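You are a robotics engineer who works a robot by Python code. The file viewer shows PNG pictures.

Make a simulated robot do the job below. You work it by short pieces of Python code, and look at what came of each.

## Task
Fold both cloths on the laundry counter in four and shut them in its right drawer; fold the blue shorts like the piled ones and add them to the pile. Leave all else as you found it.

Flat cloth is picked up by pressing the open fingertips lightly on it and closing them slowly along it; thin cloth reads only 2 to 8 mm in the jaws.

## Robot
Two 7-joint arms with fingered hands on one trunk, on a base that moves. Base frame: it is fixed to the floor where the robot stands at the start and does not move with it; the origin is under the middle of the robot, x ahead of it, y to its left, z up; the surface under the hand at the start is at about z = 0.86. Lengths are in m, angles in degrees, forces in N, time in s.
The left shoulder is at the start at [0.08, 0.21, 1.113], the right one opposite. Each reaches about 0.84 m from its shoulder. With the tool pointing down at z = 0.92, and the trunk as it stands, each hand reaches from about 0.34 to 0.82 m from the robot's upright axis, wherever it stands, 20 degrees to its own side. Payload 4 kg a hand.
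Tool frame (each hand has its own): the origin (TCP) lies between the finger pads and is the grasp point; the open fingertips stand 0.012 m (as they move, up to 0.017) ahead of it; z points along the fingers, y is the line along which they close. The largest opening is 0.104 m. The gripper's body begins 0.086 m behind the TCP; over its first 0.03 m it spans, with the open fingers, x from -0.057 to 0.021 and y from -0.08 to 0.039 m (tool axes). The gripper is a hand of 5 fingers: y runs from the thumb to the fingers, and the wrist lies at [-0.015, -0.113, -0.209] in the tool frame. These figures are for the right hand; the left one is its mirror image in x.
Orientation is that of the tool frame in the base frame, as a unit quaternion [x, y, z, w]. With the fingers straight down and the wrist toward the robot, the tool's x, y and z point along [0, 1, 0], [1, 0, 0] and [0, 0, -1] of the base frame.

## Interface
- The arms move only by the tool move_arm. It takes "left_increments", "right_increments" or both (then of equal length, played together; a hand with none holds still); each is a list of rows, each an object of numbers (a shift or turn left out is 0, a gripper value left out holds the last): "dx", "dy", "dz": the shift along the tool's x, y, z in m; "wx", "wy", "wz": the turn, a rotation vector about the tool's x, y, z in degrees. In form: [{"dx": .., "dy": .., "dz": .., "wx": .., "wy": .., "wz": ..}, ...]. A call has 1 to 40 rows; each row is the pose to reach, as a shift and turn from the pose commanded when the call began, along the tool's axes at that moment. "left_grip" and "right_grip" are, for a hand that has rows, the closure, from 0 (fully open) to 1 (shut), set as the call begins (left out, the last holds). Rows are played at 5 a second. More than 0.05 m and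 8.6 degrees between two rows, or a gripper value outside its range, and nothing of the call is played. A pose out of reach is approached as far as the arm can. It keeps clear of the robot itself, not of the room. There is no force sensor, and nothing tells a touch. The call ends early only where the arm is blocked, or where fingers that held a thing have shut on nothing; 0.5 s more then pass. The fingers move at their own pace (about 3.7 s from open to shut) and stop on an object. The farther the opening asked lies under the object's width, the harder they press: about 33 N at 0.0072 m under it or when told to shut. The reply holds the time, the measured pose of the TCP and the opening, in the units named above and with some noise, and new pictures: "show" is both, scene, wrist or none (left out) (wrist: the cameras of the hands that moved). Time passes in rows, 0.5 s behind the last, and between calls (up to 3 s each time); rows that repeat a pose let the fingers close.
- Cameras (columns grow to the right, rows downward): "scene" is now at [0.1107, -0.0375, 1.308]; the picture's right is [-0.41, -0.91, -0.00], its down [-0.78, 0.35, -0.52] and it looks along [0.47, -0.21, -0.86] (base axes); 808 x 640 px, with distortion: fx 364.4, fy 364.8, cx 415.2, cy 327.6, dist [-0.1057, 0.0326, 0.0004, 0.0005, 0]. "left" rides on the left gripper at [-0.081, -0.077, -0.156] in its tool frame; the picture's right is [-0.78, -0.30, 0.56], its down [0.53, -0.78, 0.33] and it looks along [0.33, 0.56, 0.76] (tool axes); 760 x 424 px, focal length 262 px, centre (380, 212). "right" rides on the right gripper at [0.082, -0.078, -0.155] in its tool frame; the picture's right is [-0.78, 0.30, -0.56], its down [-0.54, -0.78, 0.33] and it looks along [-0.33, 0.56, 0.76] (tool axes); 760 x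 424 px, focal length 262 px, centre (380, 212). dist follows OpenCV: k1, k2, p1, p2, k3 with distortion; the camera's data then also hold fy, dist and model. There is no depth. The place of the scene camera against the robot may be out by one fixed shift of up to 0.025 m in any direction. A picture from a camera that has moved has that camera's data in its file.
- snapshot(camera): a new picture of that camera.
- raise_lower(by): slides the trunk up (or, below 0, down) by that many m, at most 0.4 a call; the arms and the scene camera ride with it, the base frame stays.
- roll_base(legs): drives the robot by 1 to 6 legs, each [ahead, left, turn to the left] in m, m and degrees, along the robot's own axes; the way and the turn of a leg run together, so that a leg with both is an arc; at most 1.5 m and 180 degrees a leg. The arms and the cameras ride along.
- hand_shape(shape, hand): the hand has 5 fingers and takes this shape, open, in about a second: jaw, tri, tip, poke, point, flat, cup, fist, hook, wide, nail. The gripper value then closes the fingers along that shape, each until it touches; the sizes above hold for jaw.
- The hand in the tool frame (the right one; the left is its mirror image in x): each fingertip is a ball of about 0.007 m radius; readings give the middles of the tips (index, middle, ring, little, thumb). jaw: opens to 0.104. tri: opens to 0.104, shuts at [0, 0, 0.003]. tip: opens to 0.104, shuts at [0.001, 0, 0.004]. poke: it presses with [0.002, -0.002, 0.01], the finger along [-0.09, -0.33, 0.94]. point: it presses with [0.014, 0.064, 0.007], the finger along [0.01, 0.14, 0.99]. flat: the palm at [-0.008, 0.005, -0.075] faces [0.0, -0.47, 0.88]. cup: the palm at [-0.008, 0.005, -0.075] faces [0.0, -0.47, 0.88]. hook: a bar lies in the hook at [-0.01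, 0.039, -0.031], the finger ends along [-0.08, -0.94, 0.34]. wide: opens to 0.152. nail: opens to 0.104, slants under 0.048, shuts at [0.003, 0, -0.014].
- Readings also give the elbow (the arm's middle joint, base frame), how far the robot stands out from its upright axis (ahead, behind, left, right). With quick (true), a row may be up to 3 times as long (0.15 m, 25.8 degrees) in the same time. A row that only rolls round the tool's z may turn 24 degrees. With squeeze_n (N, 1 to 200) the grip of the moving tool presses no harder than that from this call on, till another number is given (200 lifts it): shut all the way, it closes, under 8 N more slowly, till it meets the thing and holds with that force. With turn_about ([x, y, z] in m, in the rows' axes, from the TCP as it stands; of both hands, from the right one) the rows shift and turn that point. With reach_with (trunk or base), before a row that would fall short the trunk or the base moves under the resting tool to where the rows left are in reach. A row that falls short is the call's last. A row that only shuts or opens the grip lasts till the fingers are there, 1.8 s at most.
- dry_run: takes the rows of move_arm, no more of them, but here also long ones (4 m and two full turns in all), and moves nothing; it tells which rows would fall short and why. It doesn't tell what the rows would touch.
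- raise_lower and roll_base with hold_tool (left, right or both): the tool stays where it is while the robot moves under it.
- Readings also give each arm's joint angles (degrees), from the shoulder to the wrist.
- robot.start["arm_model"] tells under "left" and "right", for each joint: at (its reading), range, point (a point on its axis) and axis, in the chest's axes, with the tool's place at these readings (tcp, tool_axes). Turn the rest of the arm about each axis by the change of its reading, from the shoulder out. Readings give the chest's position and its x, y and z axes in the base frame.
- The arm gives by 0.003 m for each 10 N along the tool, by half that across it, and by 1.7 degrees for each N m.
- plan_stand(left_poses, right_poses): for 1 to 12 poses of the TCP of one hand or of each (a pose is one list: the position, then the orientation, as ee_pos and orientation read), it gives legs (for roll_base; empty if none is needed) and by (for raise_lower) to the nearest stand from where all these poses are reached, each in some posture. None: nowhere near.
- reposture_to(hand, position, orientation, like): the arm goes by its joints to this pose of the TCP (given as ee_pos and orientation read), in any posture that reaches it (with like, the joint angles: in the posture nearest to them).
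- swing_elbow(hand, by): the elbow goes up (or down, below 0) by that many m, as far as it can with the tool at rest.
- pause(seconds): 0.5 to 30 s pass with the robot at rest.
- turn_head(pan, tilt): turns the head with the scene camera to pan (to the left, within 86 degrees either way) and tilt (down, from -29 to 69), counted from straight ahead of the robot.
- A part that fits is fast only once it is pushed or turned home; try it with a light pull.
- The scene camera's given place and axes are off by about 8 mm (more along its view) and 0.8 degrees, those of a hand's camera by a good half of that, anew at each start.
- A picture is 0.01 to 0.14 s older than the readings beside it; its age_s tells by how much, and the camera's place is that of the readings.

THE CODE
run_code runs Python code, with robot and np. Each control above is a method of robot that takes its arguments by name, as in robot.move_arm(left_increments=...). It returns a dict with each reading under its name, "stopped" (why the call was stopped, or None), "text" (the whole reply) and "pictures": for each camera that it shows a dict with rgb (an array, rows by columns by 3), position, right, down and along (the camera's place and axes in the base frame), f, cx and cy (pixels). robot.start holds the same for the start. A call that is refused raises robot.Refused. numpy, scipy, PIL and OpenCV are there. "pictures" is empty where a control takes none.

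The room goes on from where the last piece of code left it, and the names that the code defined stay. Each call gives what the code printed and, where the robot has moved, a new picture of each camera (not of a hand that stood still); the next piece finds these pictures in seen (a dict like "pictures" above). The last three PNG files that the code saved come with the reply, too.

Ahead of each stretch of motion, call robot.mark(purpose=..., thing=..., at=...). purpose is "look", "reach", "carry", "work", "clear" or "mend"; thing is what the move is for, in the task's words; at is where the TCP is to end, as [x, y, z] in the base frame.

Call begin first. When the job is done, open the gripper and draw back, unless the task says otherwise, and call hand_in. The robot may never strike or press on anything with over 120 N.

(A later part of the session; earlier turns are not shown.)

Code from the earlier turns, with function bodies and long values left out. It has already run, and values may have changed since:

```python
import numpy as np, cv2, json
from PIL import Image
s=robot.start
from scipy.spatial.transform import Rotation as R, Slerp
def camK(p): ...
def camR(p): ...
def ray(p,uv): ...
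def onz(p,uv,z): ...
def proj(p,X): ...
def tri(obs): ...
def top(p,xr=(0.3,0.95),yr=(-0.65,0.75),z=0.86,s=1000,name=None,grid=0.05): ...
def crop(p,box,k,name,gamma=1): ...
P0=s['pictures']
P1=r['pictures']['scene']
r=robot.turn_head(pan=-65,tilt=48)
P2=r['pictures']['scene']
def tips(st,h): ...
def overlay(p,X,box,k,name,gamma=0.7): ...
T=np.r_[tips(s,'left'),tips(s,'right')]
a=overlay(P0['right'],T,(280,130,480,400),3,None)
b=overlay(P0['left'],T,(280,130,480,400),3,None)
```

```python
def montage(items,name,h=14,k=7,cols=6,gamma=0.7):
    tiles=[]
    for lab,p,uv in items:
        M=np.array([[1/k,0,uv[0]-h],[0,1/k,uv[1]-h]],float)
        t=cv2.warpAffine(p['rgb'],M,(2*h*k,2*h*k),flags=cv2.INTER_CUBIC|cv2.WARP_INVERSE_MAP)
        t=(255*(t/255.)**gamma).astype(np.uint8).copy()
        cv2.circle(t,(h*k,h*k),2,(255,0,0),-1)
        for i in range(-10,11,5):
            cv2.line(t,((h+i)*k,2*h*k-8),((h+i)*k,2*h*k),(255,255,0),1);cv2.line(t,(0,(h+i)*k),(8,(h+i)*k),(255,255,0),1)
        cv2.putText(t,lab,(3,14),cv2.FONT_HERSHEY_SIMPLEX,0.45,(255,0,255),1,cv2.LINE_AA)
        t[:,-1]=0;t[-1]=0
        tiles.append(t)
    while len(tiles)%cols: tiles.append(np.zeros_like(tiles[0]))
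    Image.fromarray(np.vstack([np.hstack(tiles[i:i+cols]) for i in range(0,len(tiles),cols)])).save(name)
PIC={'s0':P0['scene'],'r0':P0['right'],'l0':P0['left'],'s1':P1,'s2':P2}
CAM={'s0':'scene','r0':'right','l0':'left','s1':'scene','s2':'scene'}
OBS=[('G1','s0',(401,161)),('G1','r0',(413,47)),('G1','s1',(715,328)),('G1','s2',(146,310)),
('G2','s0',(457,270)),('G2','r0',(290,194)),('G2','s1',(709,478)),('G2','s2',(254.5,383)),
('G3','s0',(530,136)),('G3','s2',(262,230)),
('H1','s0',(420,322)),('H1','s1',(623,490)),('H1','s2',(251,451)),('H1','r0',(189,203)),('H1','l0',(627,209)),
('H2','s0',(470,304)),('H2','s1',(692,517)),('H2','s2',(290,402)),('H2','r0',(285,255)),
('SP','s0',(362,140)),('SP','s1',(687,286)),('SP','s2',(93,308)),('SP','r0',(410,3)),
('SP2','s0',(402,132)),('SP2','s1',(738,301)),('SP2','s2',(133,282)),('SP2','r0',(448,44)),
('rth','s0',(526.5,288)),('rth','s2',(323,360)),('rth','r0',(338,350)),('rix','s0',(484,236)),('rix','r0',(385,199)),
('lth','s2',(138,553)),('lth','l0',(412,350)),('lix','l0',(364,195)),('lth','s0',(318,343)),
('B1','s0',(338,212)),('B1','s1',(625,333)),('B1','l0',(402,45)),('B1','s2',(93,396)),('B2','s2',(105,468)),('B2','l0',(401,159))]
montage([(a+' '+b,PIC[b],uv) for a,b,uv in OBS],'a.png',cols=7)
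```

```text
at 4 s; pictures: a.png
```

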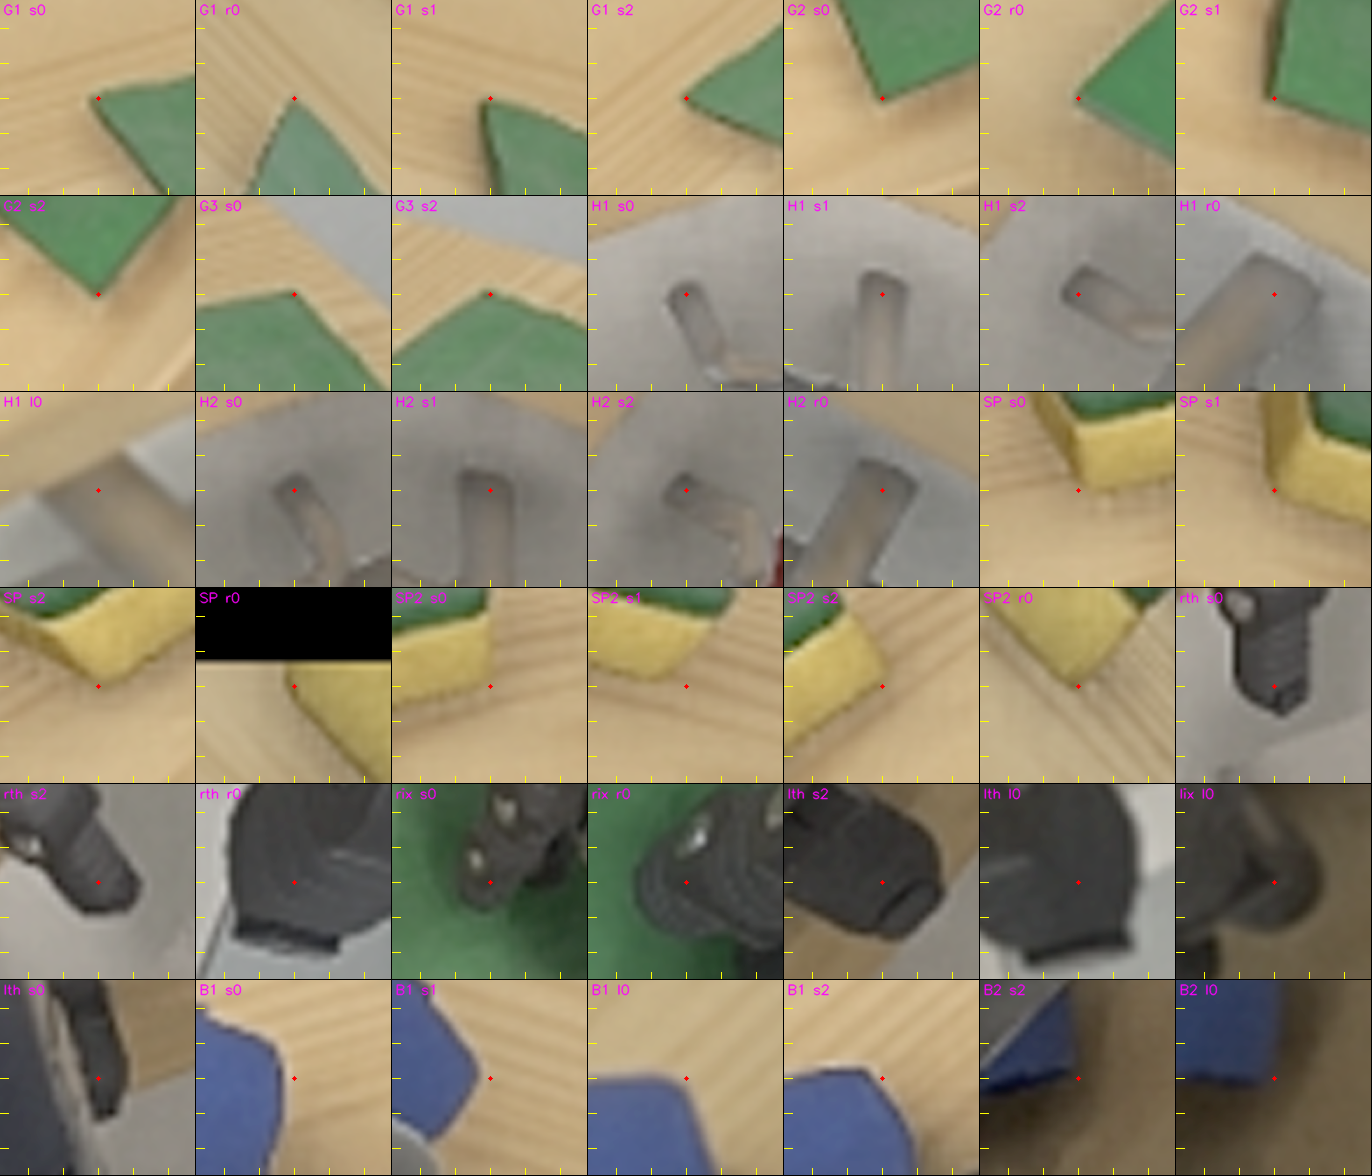

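```python
from scipy.optimize import least_squares
OBS=[('G1','s0',(400,160.5)),('G1','r0',(413,47)),('G1','s1',(714,328)),('G1','s2',(145.5,310)),
('G2','s0',(457,270)),('G2','r0',(289.7,194)),('G2','s1',(708.3,478)),('G2','s2',(254.5,383)),
('G3','s0',(530,135.5)),('G3','s2',(261.7,229.3)),
('H1','s0',(419.7,322)),('H1','s1',(623,489)),('H1','s2',(250.5,449.5)),('H1','r0',(190,201)),
('H2','s0',(469.3,303.5)),('H2','s1',(691.5,516)),('H2','s2',(289,402)),('H2','r0',(285.5,253.5)),
('SP','s0',(362.5,140)),('SP','s1',(686.5,287)),('SP','s2',(93.5,307.7)),('SP','r0',(409,3)),
('SP2','s0',(402,129.5)),('SP2','s1',(734,300.5)),('SP2','s2',(133.5,280)),('SP2','r0',(447.5,44)),
('rth','s0',(526,286.5)),('rth','s2',(323.5,359.5)),('rth','r0',(339,349)),('rix','s0',(483.3,236.3)),('rix','r0',(385,199.5)),
('lth','s2',(138,552.5)),('lth','l0',(410.5,351)),('lix','l0',(363.7,195)),('lmi','l0',(350,205)),('rmi','r0',(400,211)),
('B1','s0',(335.5,208)),('B1','s1',(623,331)),('B1','l0',(401,45.5)),('B1','s2',(91,395)),('B2','s2',(104.3,468)),('B2','l0',(401,159.5))]
KNOWN={'rth':tips(s,'right')[4],'rix':tips(s,'right')[0],'rmi':tips(s,'right')[1],'lth':tips(s,'left')[4],'lix':tips(s,'left')[0],'lmi':tips(s,'left')[1]}
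ONZ={'G1':0.003,'G2':0.003,'G3':0.003,'SP':0.001,'SP2':0.001}
CAL={'scene':np.zeros(9),'left':np.zeros(6),'right':np.zeros(6)}
def corr(p,cam,c=None):
    c=CAL[cam] if c is None else c
    if p.get('cal'): p=p['raw']
    Rm=camR(p); q=dict(p); q['raw']=p; q['cal']=True
    q['position']=np.array(p['position'])+Rm@c[:3]+(c[6:9] if len(c)>6 else 0)
    Rn=Rm@R.from_rotvec(c[3:6]).as_matrix()
    q['right'],q['down'],q['along']=Rn[:,0],Rn[:,1],Rn[:,2]
    return q
def BA(verbose=True,zprior=(0.86,0.01)):
    ids=sorted({a for a,b,uv in OBS if a not in KNOWN})
    X0=[tri([(PIC[b],uv) for a,b,uv in OBS if a==i])[0] if sum(a==i for a,b,uv in OBS)>1 else [onz(PIC[b],uv,0.86) for a,b,uv in OBS if a==i][0] for i in ids]
    x0=np.r_[np.zeros(21),0.86,np.ravel(X0)]
    def un(x): return {'scene':x[:9],'left':x[9:15],'right':x[15:21]},x[21],dict(zip(ids,x[22:].reshape(-1,3)))
    def res(x):
        C,zc,X=un(x); X={**X,**KNOWN}
        Q={k:corr(p,CAM[k],C[CAM[k]]) for k,p in PIC.items()}
        r=[(proj(Q[b],X[a])[0]-uv)/(1.3 if a in KNOWN else 0.8) for a,b,uv in OBS]
        r+= [C['scene']/np.r_[.005,.005,.008,[0.009]*3,[0.012]*3],C['left']/np.r_[.003,.003,.005,[0.006]*3],C['right']/np.r_[.003,.003,.005,[0.006]*3],[(zc-zprior[0])/zprior[1]]]
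        r+=[[(X[k][2]-zc-d)/0.001] for k,d in ONZ.items()]
        return np.concatenate(r)
    o=least_squares(res,x0,loss='soft_l1',f_scale=2,x_scale=0.01)
    C,zc,X=un(o.x); CAL.update({k:v.copy() for k,v in C.items()})
    if verbose:
        cov=np.linalg.inv(o.jac.T@o.jac)
        print('zc',zc,np.sqrt(cov[21,21]),'cost',o.cost); print(CAL); print(X)
        rr=res(o.x)[:2*len(OBS)].reshape(-1,2); print([(a,b,np.round(e,1).tolist()) for (a,b,uv),e in zip(OBS,rr) if np.linalg.norm(e)>1.5])
    return zc,X
ZC,XX=BA()
top(corr(P0['scene'],'scene'),z=ZC,name='t0.png',yr=(-0.7,0.5),xr=(0.3,1.0))
a=top(corr(P0['right'],'right'),z=ZC,yr=(-0.7,0.5),xr=(0.3,1.0));b=top(corr(P0['left'],'left'),z=ZC,yr=(-0.7,0.5),xr=(0.3,1.0))
Image.fromarray(np.vstack([a,b])).save('t1.png')
```

```text
zc 0.8567263724991705 0.002795115929659908 cost 18.67365197159803
{'scene': array([ 0.0056,  0.0034, -0.0134,  0.001 , -0.0025, -0.0041,  0.0061,  0.008 , -0.0051]), 'left': array([0.0019, 0.0009, 0.0065, 0.0008, 0.0045, 0.0068]), 'right': array([ 0.0074, -0.0004, -0.003 ,  0.0047,  0.001 , -0.0026])}
{'B1': array([ 0.6169, -0.1073,  0.8891]), 'B2': array([ 0.5281, -0.0459,  0.8545]), 'G1': array([ 0.7355, -0.2775,  0.8602]), 'G2': array([ 0.4261, -0.2472,  0.8598]), 'G3': array([ 0.7104, -0.584 ,  0.8597]), 'H1': array([ 0.4187, -0.1791,  0.7584]), 'H2': array([ 0.4167, -0.2798,  0.7607]), 'SP': array([ 0.8453, -0.2365,  0.8571]), 'SP2': array([ 0.8445, -0.3279,  0.8577])}
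[('SP', 's0', [1.6, -0.0])]
at 4 s; pictures: t0.png, t1.png
```

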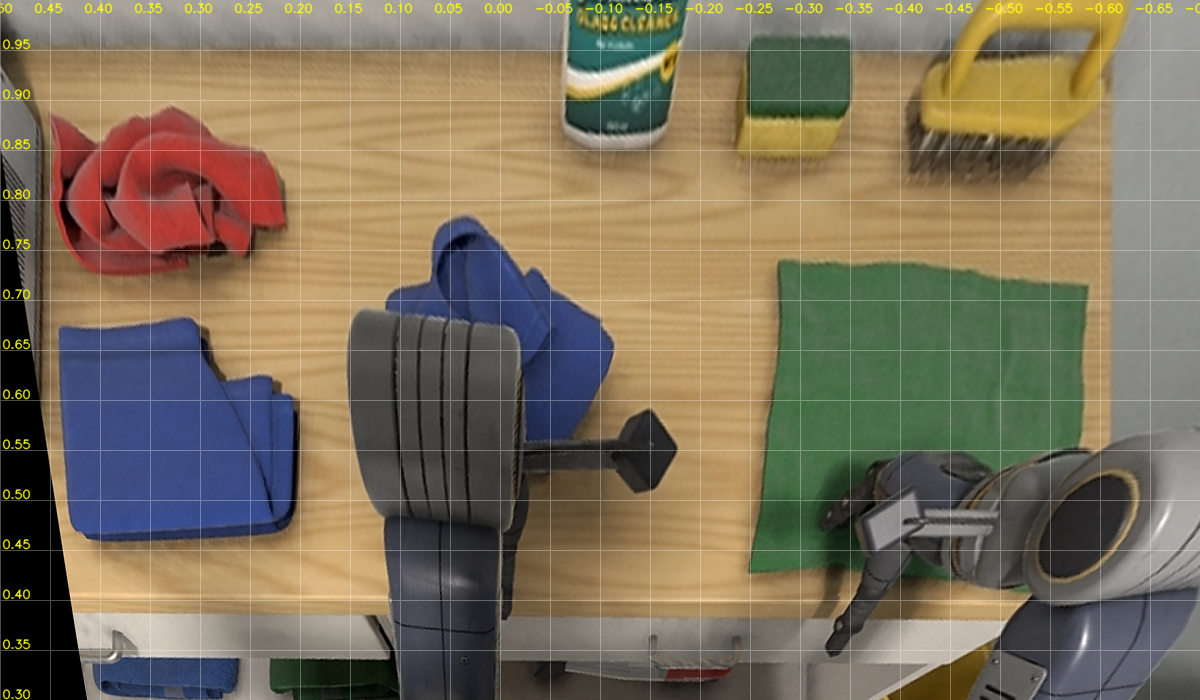

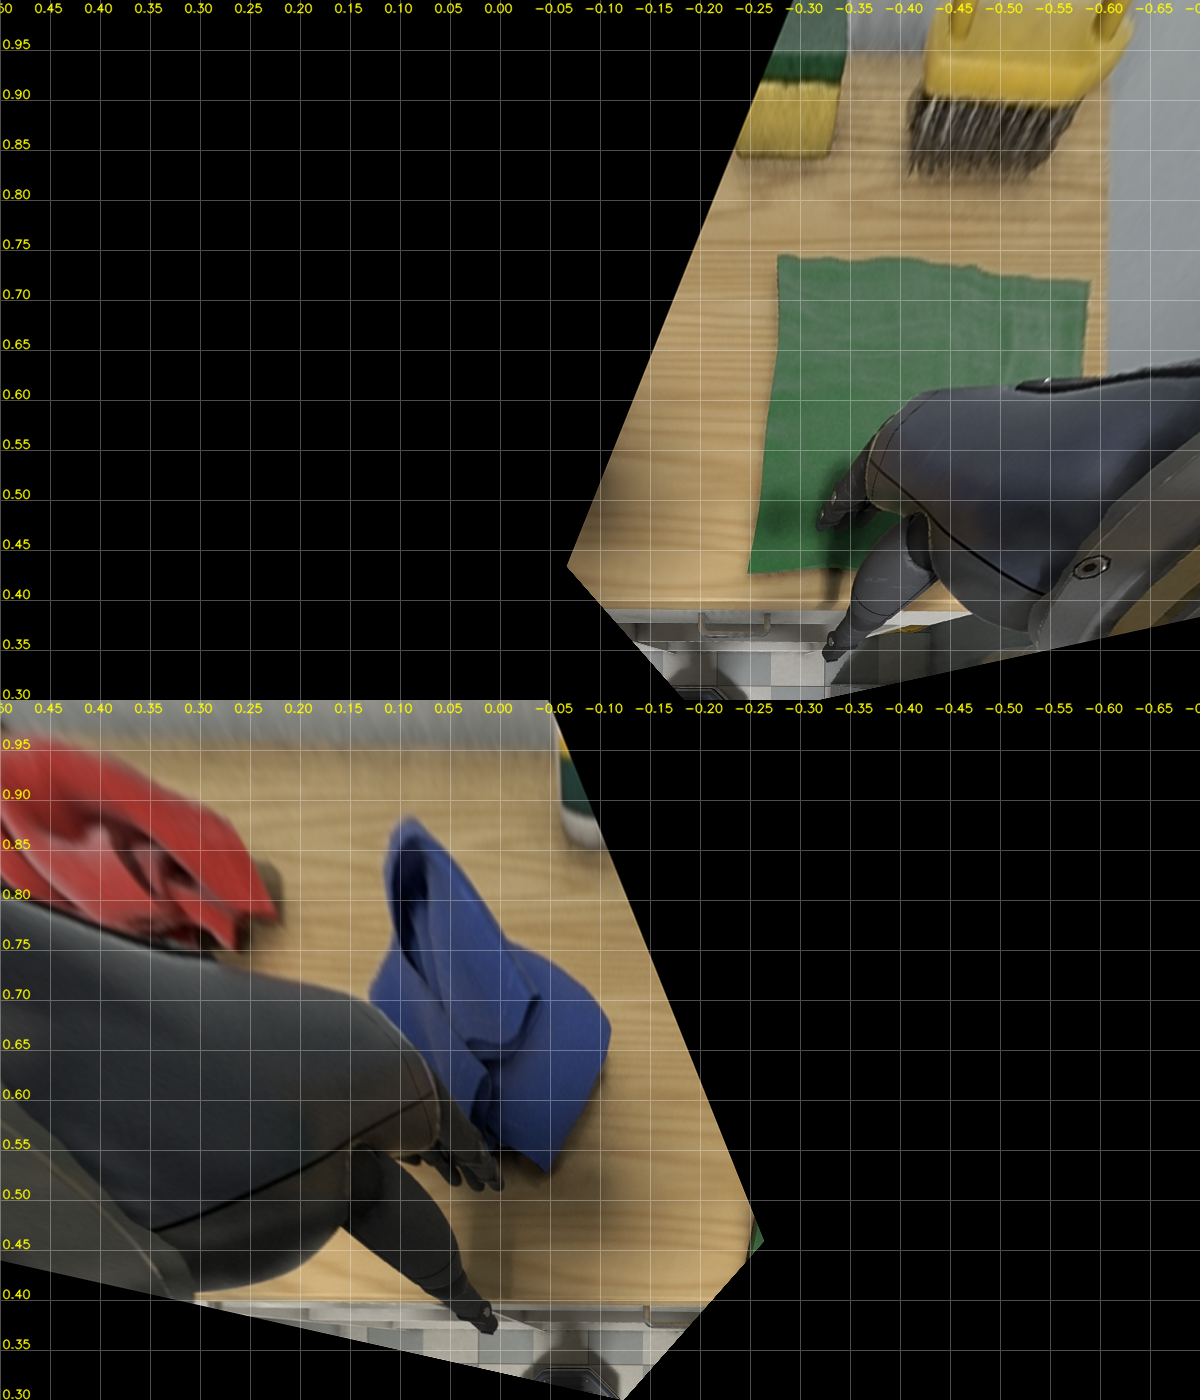

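```python
def onplane(p,uv,ax,val):
    v=ray(p,uv)[0]; c=np.array(p['position']); return c+v*(val-c[ax])/v[ax]
S0=corr(P0['scene'],'scene');S1=corr(P1,'scene');S2=corr(P2,'scene')
print('foot',onz(S0,(570,412),0.0),onz(S0,(634,521),0.0))
print([onplane(S0,uv,0,0.255) for uv in [(731,262),(808,238)]],[onplane(S2,uv,0,0.255) for uv in [(527,157),(474,236)]])
print('base', [onz(S0,(415,481),z) for z in (0.1,0.2,0.3)],[onz(S0,(487,507),z) for z in (0.1,0.2,0.3)])
print('pile on machine',[onz(S2,uv,0.9) for uv in [(578,172),(555,240),(635,267)]])
crop(P0['scene'],(540,200,808,560),3,'a.png',0.6)
AM=s['arm_model']
def fk(h,q):
    m=AM[h]; Rt=np.eye(3); t=np.zeros(3); pts=[]
    for i in range(7):
        a=np.array(m['axis'][i]);a=a/np.linalg.norm(a);p=np.array(m['point'][i])
        pts.append(Rt@p+t)
        Ri=R.from_rotvec(a*np.radians(q[i]-m['at'][i])).as_matrix()
        t=Rt@(p-Ri@p)+t; Rt=Rt@Ri
    return Rt@np.array(m['tcp'])+t, R.from_matrix(Rt@np.array(m['tool_axes']).T), np.array(pts)
def ik(h,pos,rot,chest,yaw=0,q0=None,w=0.0003):
    m=AM[h]; q0=np.array(m['at'] if q0 is None else q0,float); rg=np.array(m['range'])
    Rc=R.from_euler('z',yaw,degrees=True); pc=Rc.inv().apply(np.array(pos)-chest); rc=Rc.inv()*rot
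    def f(q):
        p,r,_=fk(h,q); return np.r_[(p-pc)*10,(r*rc.inv()).as_rotvec()*2,(q-q0)*w]
    o=least_squares(f,np.clip(q0,rg[:,0]+2.1,rg[:,1]-2.1),bounds=(rg[:,0]+2,rg[:,1]-2))
    p,r,pts=fk(h,o.x)
    return o.x,np.linalg.norm(p-pc),np.degrees((r*rc.inv()).magnitude()),Rc.apply(pts)+chest
RD=R.from_matrix(np.array([[0,1,0],[1,0,0],[0,0,-1.]]).T)
def ori(yaw=0,pitch=0,roll=0):
    # yaw: about vertical (0: fingers side away from robot); pitch>0: tool z leans toward the fingers' side (wrist back); roll>0: tool z leans to the left of the heading
    return R.from_euler('z',yaw,degrees=True)*R.from_euler('y',-pitch,degrees=True)*R.from_euler('x',roll,degrees=True)*RD
print(ori(0,30).apply([0,0,1]),ori(0,0,30).apply([0,0,1]))
for ch in ([0.04,-0.27,1.26],[0.05,-0.25,1.26],[0.05,-0.3,1.3]):
  print(ch)
  for h,p,o in [('left',(0.70,-0.30,0.875),ori(-5)),('right',(0.68,-0.555,0.875),ori(-5)),('left',(0.57,-0.29,1.0),ori(-5,15)),('right',(0.55,-0.54,1.0),ori(-5,15)),('left',(0.44,-0.27,0.885),ori(-5,35)),('right',(0.42,-0.53,0.885),ori(-5,35)),('right',(0.49,-0.53,0.875),ori(85)),('right',(0.5,-0.28,0.885),ori(85,-20)),('left',(0.5,-0.28,0.875),ori(-95)),('left',(0.49,-0.53,0.885),ori(-95,-20))]:
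    q,e,ea,pts=ik(h,p,o,np.array(ch)); print(h,p,np.round(q),round(e,4),round(ea,1),'elbow',pts[3])
```

```text
foot [ 0.2518 -0.734   0.    ] [-0.1556 -0.7115  0.    ]
[array([ 0.255 , -0.7231,  0.8474]), array([ 0.255 , -1.0533,  0.7796])] [array([ 0.255 , -1.3544,  0.8229]), array([ 0.255 , -0.7866,  0.8459])]
base [array([ 0.2603, -0.0982,  0.1   ]), array([ 0.2476, -0.0926,  0.2   ]), array([ 0.2348, -0.087 ,  0.3   ])] [array([ 0.0988, -0.2674,  0.1   ]), array([ 0.0994, -0.2479,  0.2   ]), array([ 0.0999, -0.2284,  0.3   ])]
pile on machine [array([ 0.0784, -1.1315,  0.9   ]), array([ 0.0784, -0.77  ,  0.9   ]), array([-0.083 , -0.7528,  0.9   ])]
[ 0.5    0.    -0.866] [ 0.     0.5   -0.866]
[0.04, -0.27, 1.26]
left (0.7, -0.3, 0.875) [-40.  56.  46.  42. -42. -51.   9.] 0.0 0.0 elbow [ 0.2917 -0.2251  1.0797]
right (0.68, -0.555, 0.875) [ 40.  49. -61.  64.  29. -57.  20.] 0.0 0.0 elbow [ 0.2753 -0.6329  1.056 ]
left (0.57, -0.29, 1.0) [-70.  35.  47.  98. -36. -68.   7.] 0.0 0.0 elbow [ 0.1613 -0.2154  1.0072]
right (0.55, -0.54, 1.0) [ 68.  30. -68. 115.  16. -73.  19.] 0.0 0.0 elbow [ 0.1543 -0.6195  0.9975]
left (0.44, -0.27, 0.885) [-88. -15.  23. 103. -64. -62.  81.] 0.0 0.0 elbow [0.1068 0.0376 0.9752]
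right (0.42, -0.53, 0.885) [ 75. -42. -18. 115.  67. -52. -95.] 0.0 0.0 elbow [ 0.0583 -0.2716  1.0506]
right (0.49, -0.53, 0.875) [ 59.  41. -60.  76.  72. -94. -82.] 0.0 0.0 elbow [ 0.1997 -0.6504  1.0278]
right (0.5, -0.28, 0.885) [ 15.  52. -68.  76.  57. -83. -34.] 0.0 0.0 elbow [ 0.3366 -0.555   1.0686]
left (0.5, -0.28, 0.875) [ -46.   39.   52.   74.    7. -103.  -92.] 0.0 0.0 elbow [ 0.2326 -0.2003  1.0208]
left (0.49, -0.53, 0.885) [-50.  75.  52.   4. -37. -66. -53.] 0.0019 0.6 elbow [ 0.2908 -0.2882  1.1718]
[0.05, -0.25, 1.26]
left (0.7, -0.3, 0.875) [-43.  55.  45.  42. -43. -52.  12.] 0.0 0.0 elbow [ 0.2944 -0.2115  1.0788]
right (0.68, -0.555, 0.875) [ 44.  48. -61.  66.  30. -57.  17.] 0.0 0.0 elbow [ 0.2727 -0.62    1.0522]
left (0.57, -0.29, 1.0) [-72.  35.  46.  97. -39. -69.  11.] 0.0 0.0 elbow [ 0.165  -0.1976  1.0075]
right (0.55, -0.54, 1.0) [ 73.  29. -68. 116.  19. -73.  14.] 0.0 0.0 elbow [ 0.1501 -0.5961  0.9941]
left (0.44, -0.27, 0.885) [-91. -12.  22. 102. -65. -65.  81.] 0.0 0.0 elbow [0.1219 0.0436 0.9707]
right (0.42, -0.53, 0.885) [ 81. -40. -16. 115.  67. -59. -95.] 0.0 0.0 elbow [ 0.0894 -0.2544  1.0431]
right (0.49, -0.53, 0.875) [ 63.  41. -60.  76.  72. -96. -85.] 0.0 0.0 elbow [ 0.1999 -0.6341  1.0274]
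right (0.5, -0.28, 0.885) [ 20.  50. -70.  80.  56. -85. -35.] 0.0 0.0 elbow [ 0.334  -0.5516  1.0622]
left (0.5, -0.28, 0.875) [ -50.   39.   52.   75.    7. -101.  -89.] 0.0 0.0 elbow [ 0.2319 -0.1843  1.0183]
left (0.49, -0.53, 0.885) [-52.  75.  51.   4. -37. -65. -51.] 0.0056 1.8 elbow [ 0.2927 -0.2742  1.172 ]
[0.05, -0.3, 1.3]
left (0.7, -0.3, 0.875) [-40.  50.  48.  44. -38. -47.   5.] 0.0 0.0 elbow [ 0.2896 -0.2423  1.0983]
right (0.68, -0.555, 0.875) [ 38.  44. -63.  63.  24. -53.  25.] 0.0 0.0 elbow [ 0.2779 -0.6474  1.08  ]
left (0.57, -0.29, 1.0) [-72.  26.  51. 101. -30. -64.   8.] 0.0 0.0 elbow [ 0.1517 -0.2078  1.025 ]
right (0.55, -0.54, 1.0) [ 73.  19. -77. 115.   6. -68.  17.] 0.0 0.0 elbow [ 0.1372 -0.6049  1.0159]
left (0.44, -0.27, 0.885) [-87. -22.  20. 100. -68. -60.  92.] 0.0 0.0 elbow [0.1148 0.0391 1.0279]
right (0.42, -0.53, 0.885) [  80.  -47.  -17.  108.   73.  -53. -111.] 0.0 0.0 elbow [ 0.0831 -0.2796  1.1107]
right (0.49, -0.53, 0.875) [ 60.  36. -65.  76.  69. -88. -83.] 0.0 0.0 elbow [ 0.1966 -0.6639  1.0525]
right (0.5, -0.28, 0.885) [ 10.  49. -70.  71.  54. -77. -33.] 0.0 0.0 elbow [ 0.3431 -0.5642  1.0979]
left (0.5, -0.28, 0.875) [ -45.   34.   55.   73.    9. -100.  -97.] 0.0 0.0 elbow [ 0.2299 -0.2127  1.0458]
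left (0.49, -0.53, 0.885) [-54.  66.  49.  19. -29. -69. -59.] 0.0001 0.0 elbow [ 0.2718 -0.3153  1.1647]
at 4 s; pictures: a.png
```

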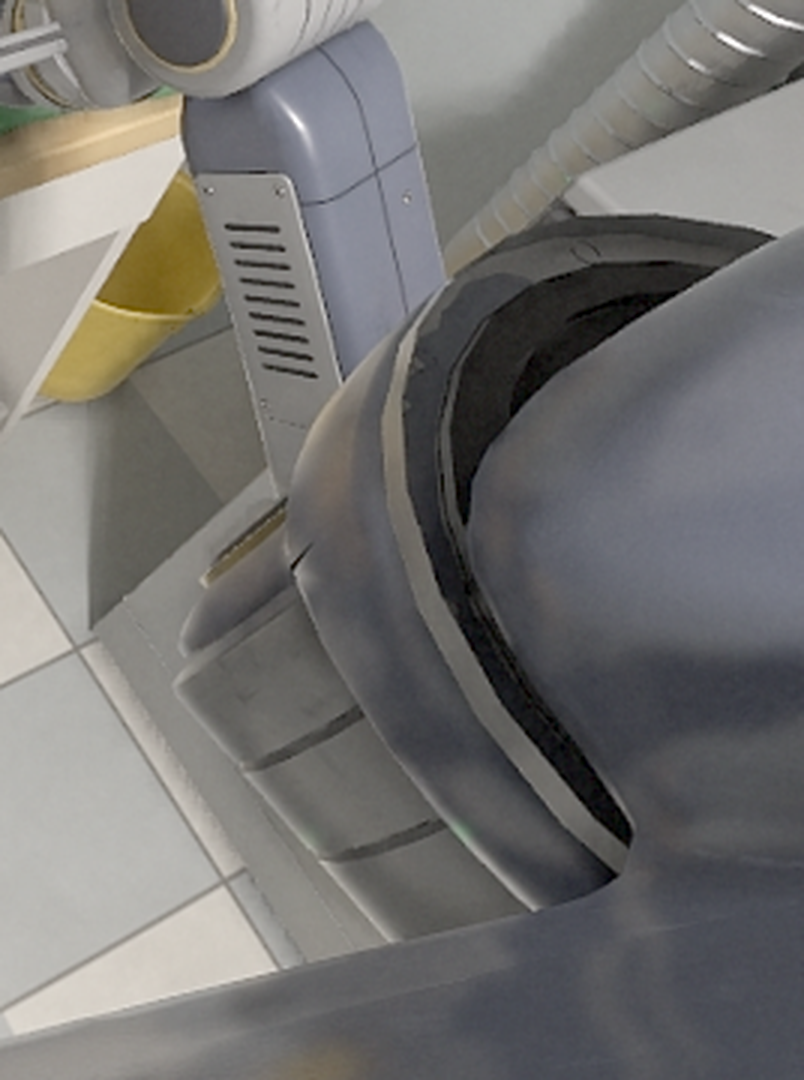

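```python
from scipy.interpolate import PchipInterpolator
CMD={};ST={};LOG=[]
HS=('left','right')
def meas(h,st=None):
    st=st or ST; return np.array(st[h+'_ee_pos'],float),R.from_quat(st[h+'_orientation'])
def upd(r,sync=False):
    ST.update({k:v for k,v in r.items() if k!='pictures'})
    for h in HS:
        if h+'_width' in r and r[h+'_shape']=='jaw': LOG.append((h,r[h+'_width'],np.array(r[h+'_fingertips'])))
        if sync: CMD[h]=meas(h)
    return r
def info(hs=HS):
    for h in hs:
        p,o=meas(h); cp,co=CMD[h]
        print(h,p,'dev mm',np.round((p-cp)*1000,1),'ang',round(np.degrees((o*co.inv()).magnitude()),1),'w',ST[h+'_width'],'q',ST[h+'_joint angles'],'elb',ST[h+'_elbow'])
        print('   tips',np.round(np.array(ST[h+'_fingertips'])[[0,1,2,4]]*1000,1).tolist(),'z',tips(ST,h)[:,2])
    print('t',ST['time'],'stopped',ST['stopped'],'base',ST['robot x, y, heading'],'chest',ST['chest position'])
def plan(W,v=0.2,wv=38,ramp=2.0,nmin=1):
    # W: {hand:[(pos,rot),...]} with equally many waypoints; gives one smooth list of poses per hand
    full={h:[CMD[h]]+[(np.array(p,float),o) for p,o in w] for h,w in W.items()}
    n=len(next(iter(full.values())))
    cost=[max(max(np.linalg.norm(f[i+1][0]-f[i][0])/(v[i] if np.ndim(v) else v),np.degrees((f[i+1][1]*f[i][1].inv()).magnitude())/wv,1e-3) for f in full.values()) for i in range(n-1)]
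    kn=np.r_[0,np.cumsum(cost)]
    N=max(nmin,int(np.ceil(kn[-1]*5+ramp)))
    ss=np.linspace(0,kn[-1],2000); dense={}
    for h,f in full.items():
        P=PchipInterpolator(kn,np.array([a for a,b in f])) if n>2 else None
        pp=P(ss) if n>2 else f[0][0]+np.outer(ss/kn[-1],f[1][0]-f[0][0])
        dense[h]=(pp,Slerp(kn,R.concatenate([b for a,b in f])))
    vv=np.array([(v[min(np.searchsorted(kn,x,side='right')-1,n-2)] if np.ndim(v) else v) for x in ss[:-1]])
    dt=np.max([np.maximum(np.linalg.norm(np.diff(pp,axis=0),axis=1)/vv,np.degrees((S(ss[1:])*S(ss[:-1]).inv()).magnitude())/wv) for pp,S in dense.values()],axis=0)+1e-9
    tt=np.r_[0,np.cumsum(dt)]
    N=max(nmin,int(np.ceil(tt[-1]*5+ramp)))
    k=np.arange(N)+0.5; sp=np.minimum(1,np.minimum(k,N-k)/max(ramp,1e-6)); u=np.cumsum(sp)/sp.sum()
    sv=np.clip(np.interp(u*tt[-1],tt,ss),0,kn[-1])
    return {h:[(np.array([np.interp(x,ss,pp[:,j]) for j in range(3)]),S(x)) for x in sv] for h,(pp,S) in dense.items()}
def rows(h,poses):
    p0,o0=CMD[h]; out=[]
    for p,o in poses:
        d=o0.inv().apply(np.array(p)-p0); w=np.degrees((o0.inv()*o).as_rotvec())
        out.append(dict(dx=float(d[0]),dy=float(d[1]),dz=float(d[2]),wx=float(w[0]),wy=float(w[1]),wz=float(w[2])))
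    return out
def dry(T):
    n=len(next(iter(T.values()))); idx=sorted(set(np.linspace(0,n-1,min(n,40)).round().astype(int)))
    r=robot.dry_run(**{h+'_increments':rows(h,[t[i] for i in idx]) for h,t in T.items()}); print(n,'rows; dry:',r['text'][:900]); return r
def play(T,grip={},show='none',**kw):
    n=len(next(iter(T.values()))); r=None
    for i in range(0,n,40):
        a={h+'_increments':rows(h,t[i:i+40]) for h,t in T.items()}
        if i==0: a.update({h+'_grip':float(g) for h,g in grip.items()})
        if show!='none' and i+40>=n: a['show']=show
        r=upd(robot.move_arm(**a,**kw))
        for h,t in T.items(): CMD[h]=(np.array(t[i:i+40][-1][0],float),t[i:i+40][-1][1])
        if r['stopped']:
            print('STOPPED',r['text'][:1200])
            for h in T: CMD[h]=meas(h)
            break
    return r
def go(grip={},v=0.2,wv=38,ramp=2.0,nmin=1,show='none',kw={},**W):
    return play(plan(W,v,wv,ramp,nmin),grip,show,**kw)
def G(w): return float(np.clip(1-w/0.104,0,1))
def snap(c):
    r=robot.snapshot(camera=c); return corr(r['pictures'][c],c)
robot.mark(purpose='reach',thing='green cloth',at=[0.43,-0.58,1.05])
r=upd(robot.raise_lower(by=0.17),True)
r=upd(robot.roll_base(legs=[[0.025,-0.26,0]]),True)
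print(r['text'])
r=upd(robot.turn_head(pan=-15,tilt=56),True)
info()
```

```text
time: 8.8
left_ee_pos: [0.4524, -0.2646, 1.0655]
left_orientation: [0.708, 0.706, 0.0, -0.002]
left_width: 0.1037
left_shape: jaw
left_fingertips: [[-0.005, 0.0584, 0.0025], [0.0112, 0.0594, 0.0044], [0.0277, 0.0597, -0.001], [0.043, 0.0569, -0.0183], [-0.0001, -0.0584, 0.0021]]
left_joint angles: [-76.4, 42.7, 45.0, 110.8, -46.9, -98.4, 4.7]
left_elbow: [0.136, -0.237, 1.053]
right_ee_pos: [0.4264, -0.5769, 1.0508]
right_orientation: [0.708, 0.706, 0.0, -0.002]
right_width: 0.1037
right_shape: jaw
right_fingertips: [[0.0054, 0.0581, 0.0028], [-0.0112, 0.0596, 0.0049], [-0.0279, 0.0591, 0.0005], [-0.0432, 0.0574, -0.0191], [-0.0003, -0.0589, 0.0019]]
right_joint angles: [81.5, 38.7, -60.4, 124.9, 42.4, -98.0, 8.7]
right_elbow: [0.114, -0.647, 1.042]
trunk travel left (down, up): [-0.658, 0.182]
robot x, y, heading: [0.0248, -0.2583, -0.0]
stands out: [0.5, 0.27, 0.29, 0.46]
chest position: [0.0266, -0.259, 1.2827]
chest axes: [[1.0, -0.0001, -0.0017], [0.0001, 1.0, 0.0018], [0.0017, -0.0018, 1.0]]
head pan, tilt: [-64.9, 48.1]
left [ 0.4524 -0.2641  1.0654] dev mm [0. 0. 0.] ang 0.0 w 0.1037 q [-76.4, 42.7, 45.0, 110.8, -46.9, -98.4, 4.7] elb [0.136, -0.237, 1.053]
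   tips [[-5.0, 58.4, 2.5], [11.2, 59.4, 4.4], [27.7, 59.7, -1.0], [-0.1, -58.4, 2.1]] z [1.0626 1.0608 1.0662 1.0835 1.0635]
right [ 0.4264 -0.5765  1.051 ] dev mm [0. 0. 0.] ang 0.0 w 0.1037 q [81.6, 38.7, -60.4, 124.9, 42.4, -98.0, 8.7] elb [0.114, -0.647, 1.043]
   tips [[5.4, 58.1, 2.8], [-11.2, 59.6, 4.9], [-27.9, 59.1, 0.5], [-0.3, -58.9, 1.9]] z [1.0481 1.0459 1.0503 1.0698 1.0493]
t 10.4 stopped None base [0.0248, -0.2582, -0.0] chest [0.0265, -0.2584, 1.2827]
at 10 s; pictures: scene, right, left
```

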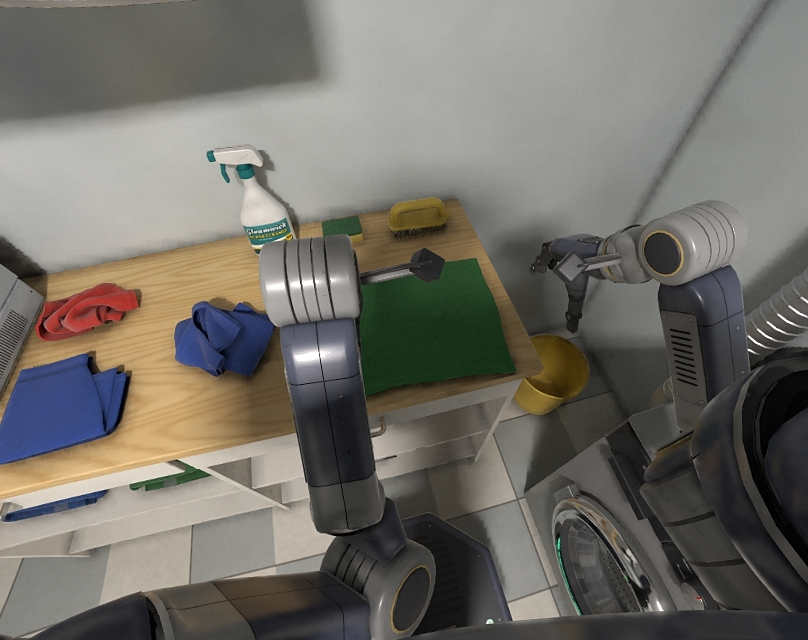

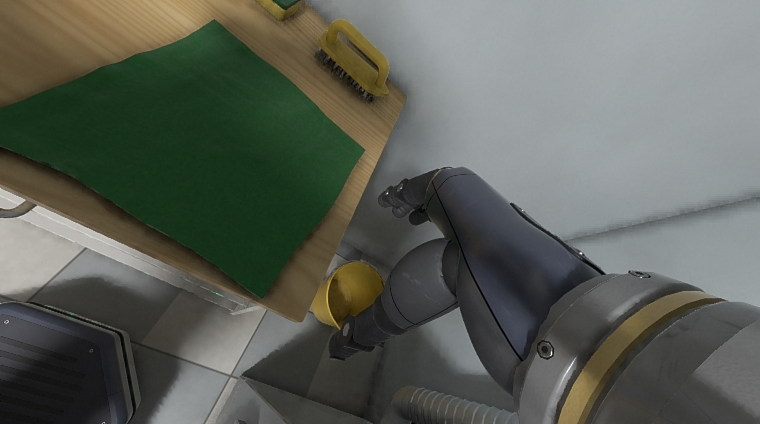

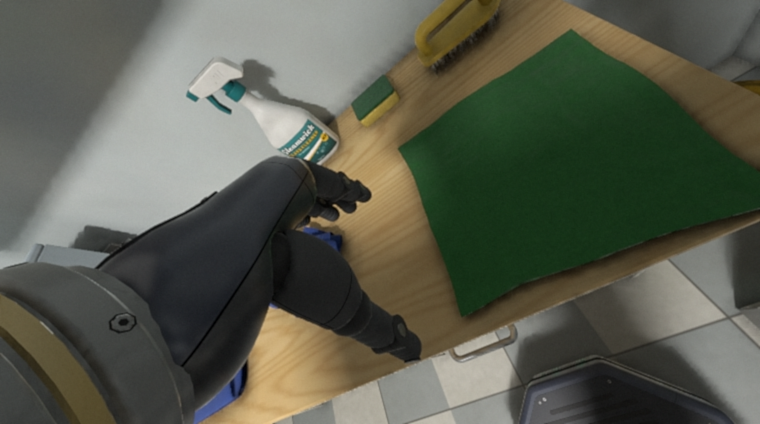

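```python
P3=dict(seen)
PIC.update({'s3':P3['scene'],'r3':P3['right'],'l3':P3['left']});CAM.update({'s3':'scene','r3':'right','l3':'left'})
NEW=[('G1','r3',(214,19)),('G1','l3',(398,148)),('G2','l3',(463,317)),('G3','s3',(477,259)),('G3','r3',(366,151)),('G3','l3',(572,29)),('G4','s3',(515,374)),('G4','r3',(261,299)),
('SP','l3',(365,127)),('SP2','l3',(399,101)),('SP2','r3',(282,21)),('SP2','s3',(362,239)),('rth3','s3',(572,327)),('rix3','s3',(534,271)),('B1','s3',(274,320)),('B2','s3',(248,378))]
montage([(a+' '+b,PIC[b],uv) for a,b,uv in NEW],'a.png',cols=6,gamma=0.6)
crop(P3['scene'],(150,280,300,400),8,'b.png',0.55)
```

```text
at 10 s; pictures: a.png, b.png
```

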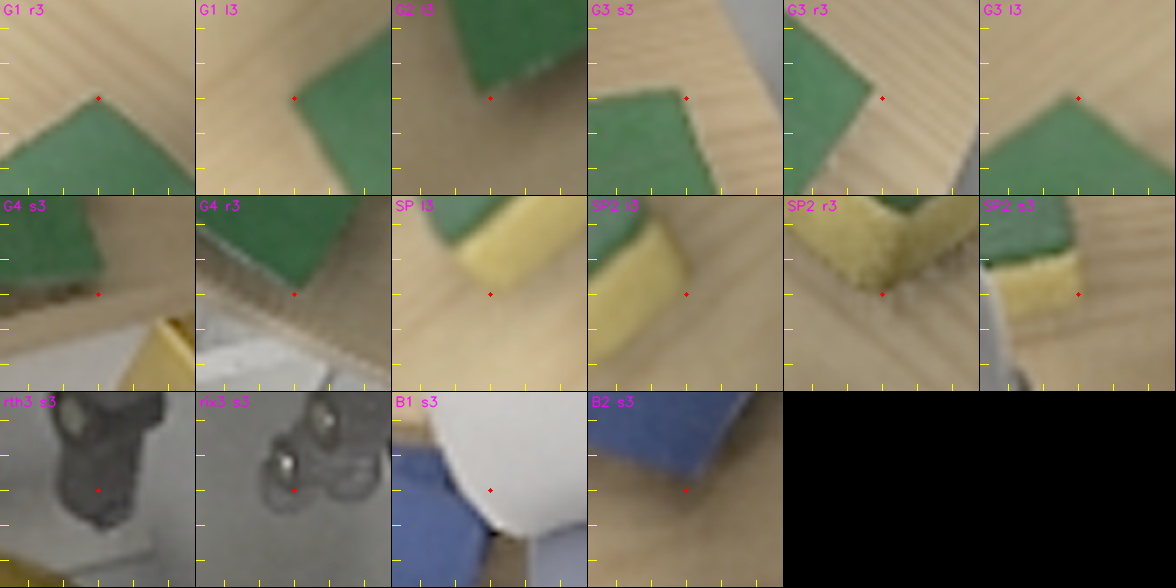

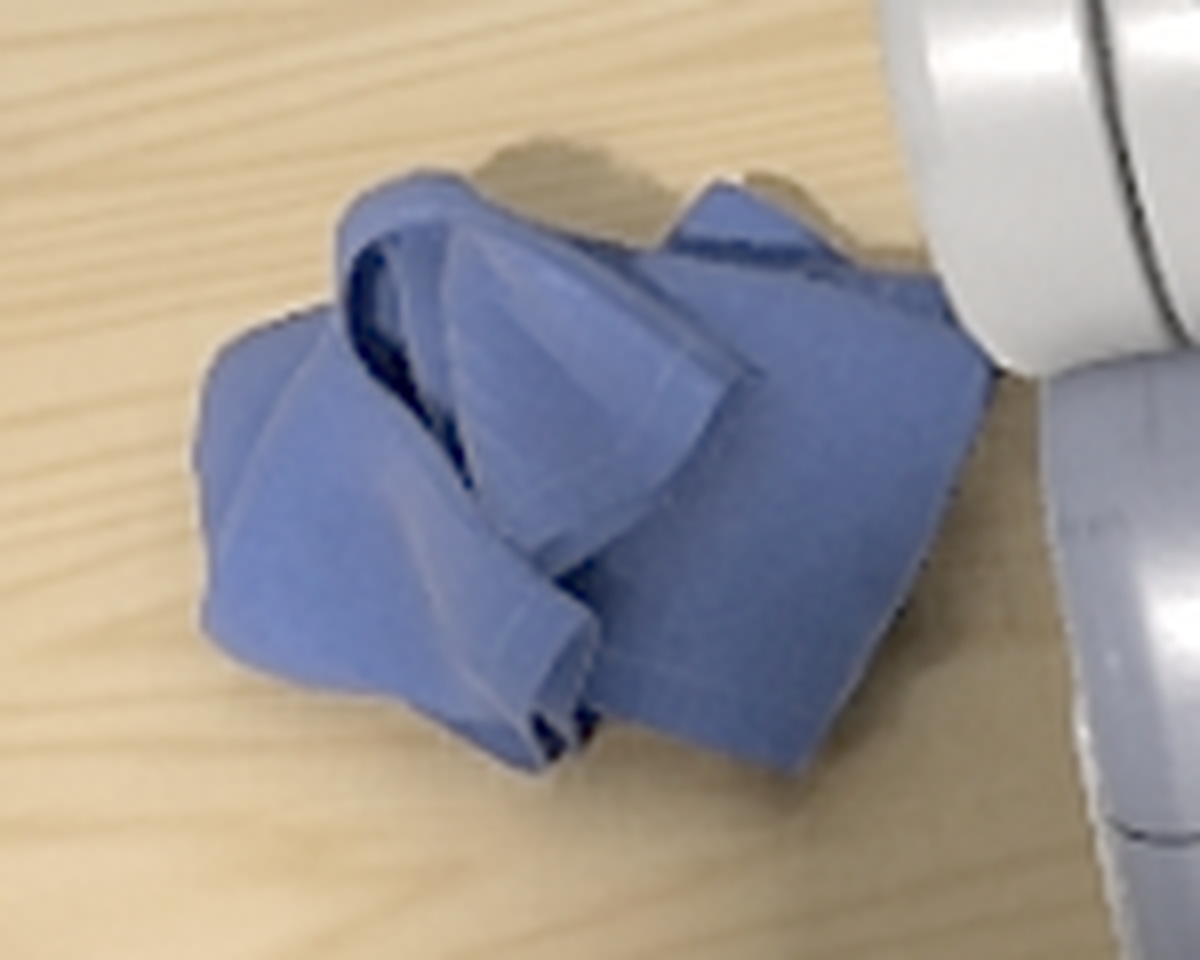

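```python
OBS+=[('G1','r3',(213.7,18.5)),('G1','l3',(397.8,147.3)),('G2','l3',(461.7,316.7)),('G3','s3',(476,257.7)),('G3','r3',(365,149.5)),('G3','l3',(570.7,28.2)),('G4','s3',(516,371.7)),('G4','r3',(262,298.7)),
('SP','l3',(365.7,127.5)),('SP2','l3',(399.5,98.5)),('SP2','r3',(281,21)),('SP2','s3',(362.3,240.5)),('rth3','s3',(571.7,326.3)),('rix3','s3',(533,271)),('B2','s3',(249.5,376.3))]
KNOWN.update({'rth3':tips(ST,'right')[4],'rix3':tips(ST,'right')[0]})
ZC,XX=BA()
ims=[top(corr(P3[c],c),z=ZC+0.003,yr=(-0.65,-0.18),xr=(0.35,0.8)) for c in ('scene','left','right')]
Image.fromarray((255*(np.hstack(ims)/255)**0.7).astype(np.uint8)).save('a.png')
```

```text
zc 0.8605415109746463 0.0013667848844537778 cost 26.95853746027887
{'scene': array([ 0.006 ,  0.0041, -0.0152,  0.0018, -0.0023, -0.0035,  0.0095,  0.0063, -0.0089]), 'left': array([0.0003, 0.0009, 0.0051, 0.0013, 0.0139, 0.0038]), 'right': array([ 0.0068, -0.0013, -0.0046,  0.0029,  0.0031, -0.0052])}
{'B1': array([ 0.6113, -0.1078,  0.8931]), 'B2': array([ 0.5212, -0.0479,  0.8618]), 'G1': array([ 0.7276, -0.2754,  0.8646]), 'G2': array([ 0.4241, -0.246 ,  0.8635]), 'G3': array([ 0.7041, -0.5769,  0.8638]), 'G4': array([ 0.403 , -0.5493,  0.8553]), 'H1': array([ 0.4172, -0.1791,  0.7621]), 'H2': array([ 0.4156, -0.279 ,  0.7639]), 'SP': array([ 0.8371, -0.2355,  0.8609]), 'SP2': array([ 0.8377, -0.3265,  0.8609])}
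[('SP', 's0', [1.5, 0.2]), ('SP', 'r0', [-0.3, -1.5]), ('lth', 'l0', [-0.5, -1.6]), ('B1', 's2', [-1.5, 0.1])]
at 10 s; pictures: a.png
```

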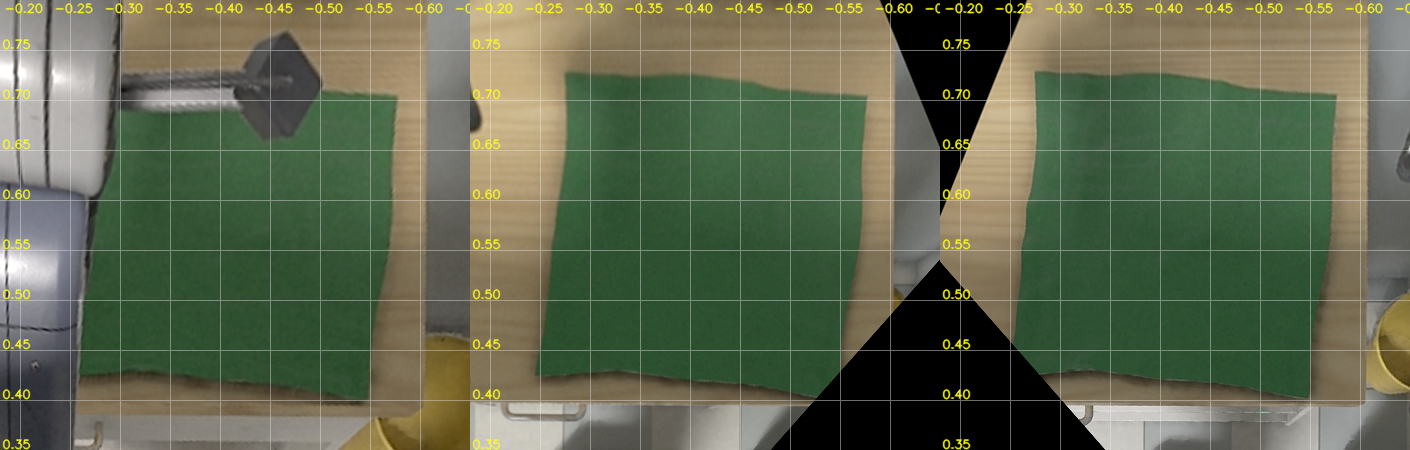

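```python
o=ori(-5)
robot.mark(purpose='reach',thing='green cloth',at=[0.666,-0.551,0.88])
T=plan({'left':[((0.64,-0.288,0.96),o),((0.686,-0.293,0.892),o)],'right':[((0.62,-0.555,0.955),o),((0.666,-0.551,0.892),o)]},v=0.17)
d=dry(T)
```

```text
11 rows; dry: every row is in reach
left fingertips at the last pose, as now bent (base frame): [[0.743, -0.303, 0.89], [0.745, -0.286, 0.889], [0.747, -0.269, 0.893], [0.746, -0.254, 0.912], [0.627, -0.287, 0.891]]
right fingertips at the last pose, as now bent (base frame): [[0.723, -0.55, 0.89], [0.723, -0.567, 0.889], [0.721, -0.583, 0.893], [0.718, -0.598, 0.912], [0.606, -0.545, 0.891]]
at 10 s; pictures: scene
```

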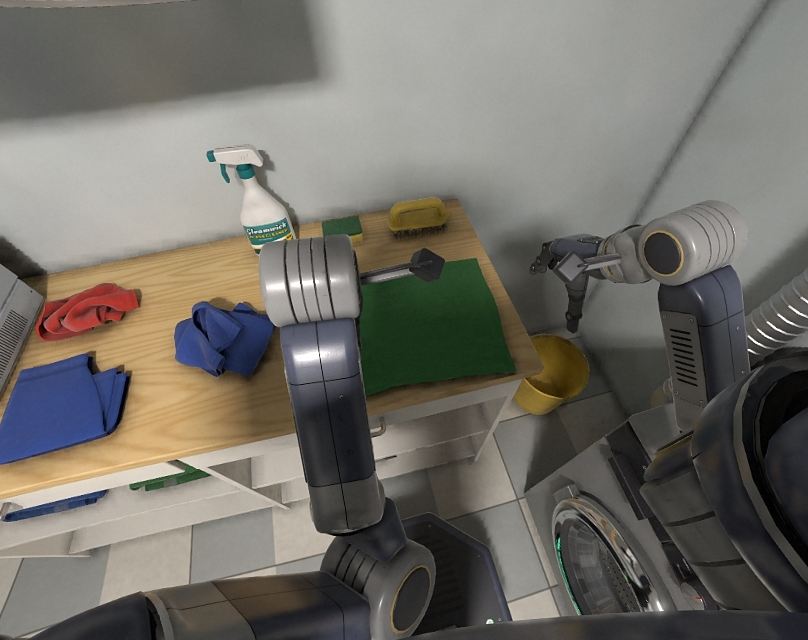

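```python
r=play(T,grip={'left':G(0.046),'right':G(0.046)}); info()
```

```text
left [ 0.6853 -0.2916  0.8935] dev mm [-0.7  1.4  1.5] ang 0.2 w 0.0462 q [-40.7, 54.6, 44.4, 42.6, -40.4, -51.3, 9.7] elb [0.274, -0.211, 1.098]
   tips [[-5.9, 29.4, 4.2], [11.4, 30.0, 4.5], [26.7, 30.7, 0.1], [0.0, -30.6, 2.6]] z [0.8893 0.889  0.8933 0.9061 0.8909]
right [ 0.6648 -0.551   0.8928] dev mm [-1.2  0.   0.8] ang 0.2 w 0.0454 q [41.2, 47.8, -60.0, 64.8, 28.8, -57.0, 18.4] elb [0.255, -0.621, 1.074]
   tips [[5.8, 29.7, 3.4], [-10.9, 30.1, 3.8], [-26.7, 30.6, -0.1], [-0.1, -31.0, 3.8]] z [0.8895 0.8891 0.893  0.9051 0.8889]
t 13.7 stopped None base [0.0248, -0.2582, -0.0] chest [0.0283, -0.2581, 1.283]
at 14 s; pictures: scene, right, left
```

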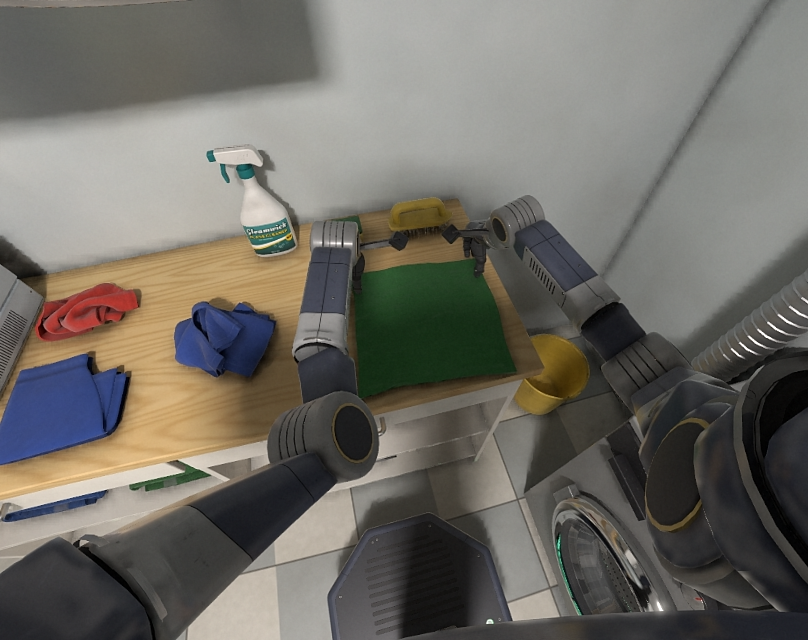

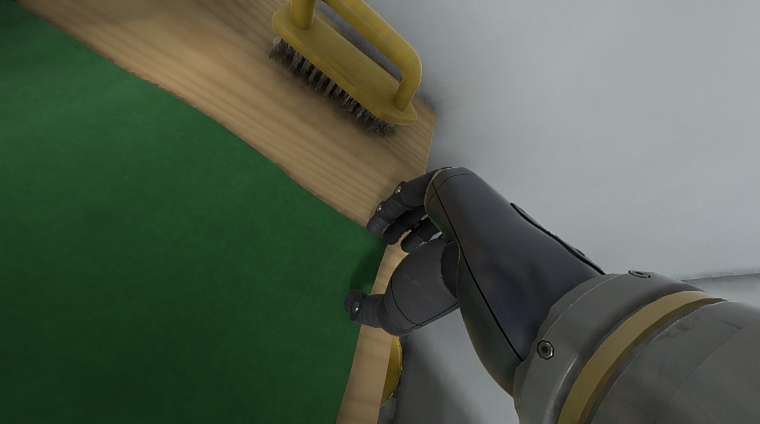

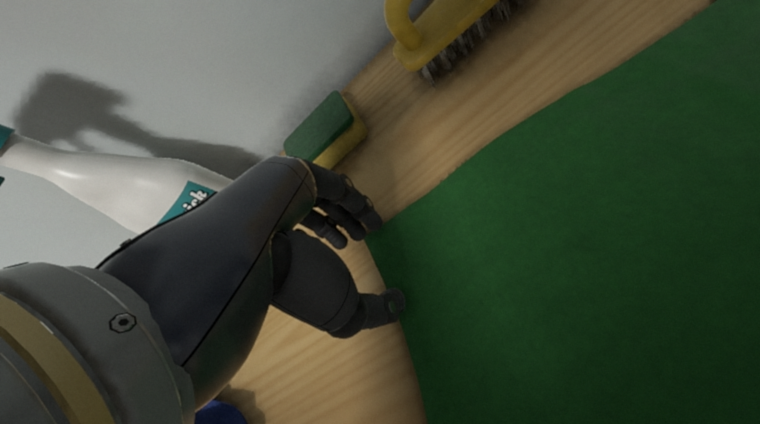

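```python
r=go(left=[((0.686,-0.294,0.872),o)],right=[((0.666,-0.551,0.872),o)],v=0.04); info()
```

```text
left [ 0.6857 -0.2928  0.8746] dev mm [-0.3  1.2  2.6] ang 0.1 w 0.0463 q [-39.6, 54.0, 43.9, 39.0, -41.1, -48.1, 11.6] elb [0.276, -0.207, 1.095]
   tips [[-5.9, 29.4, 4.2], [11.4, 30.0, 4.5], [26.7, 30.7, 0.1], [0.0, -30.6, 2.6]] z [0.8705 0.8701 0.8745 0.8873 0.872 ]
right [ 0.6649 -0.5501  0.8737] dev mm [-1.1  0.9  1.7] ang 0.2 w 0.0456 q [40.5, 46.4, -60.1, 62.3, 28.0, -53.9, 18.1] elb [0.253, -0.616, 1.069]
   tips [[5.8, 29.7, 3.4], [-10.9, 30.1, 3.8], [-26.7, 30.6, -0.1], [-0.1, -31.0, 3.8]] z [0.8704 0.87   0.8739 0.886  0.8698]
t 15.1 stopped None base [0.0248, -0.2582, -0.0] chest [0.0278, -0.2581, 1.2831]
at 15 s; pictures: scene, right, left
```

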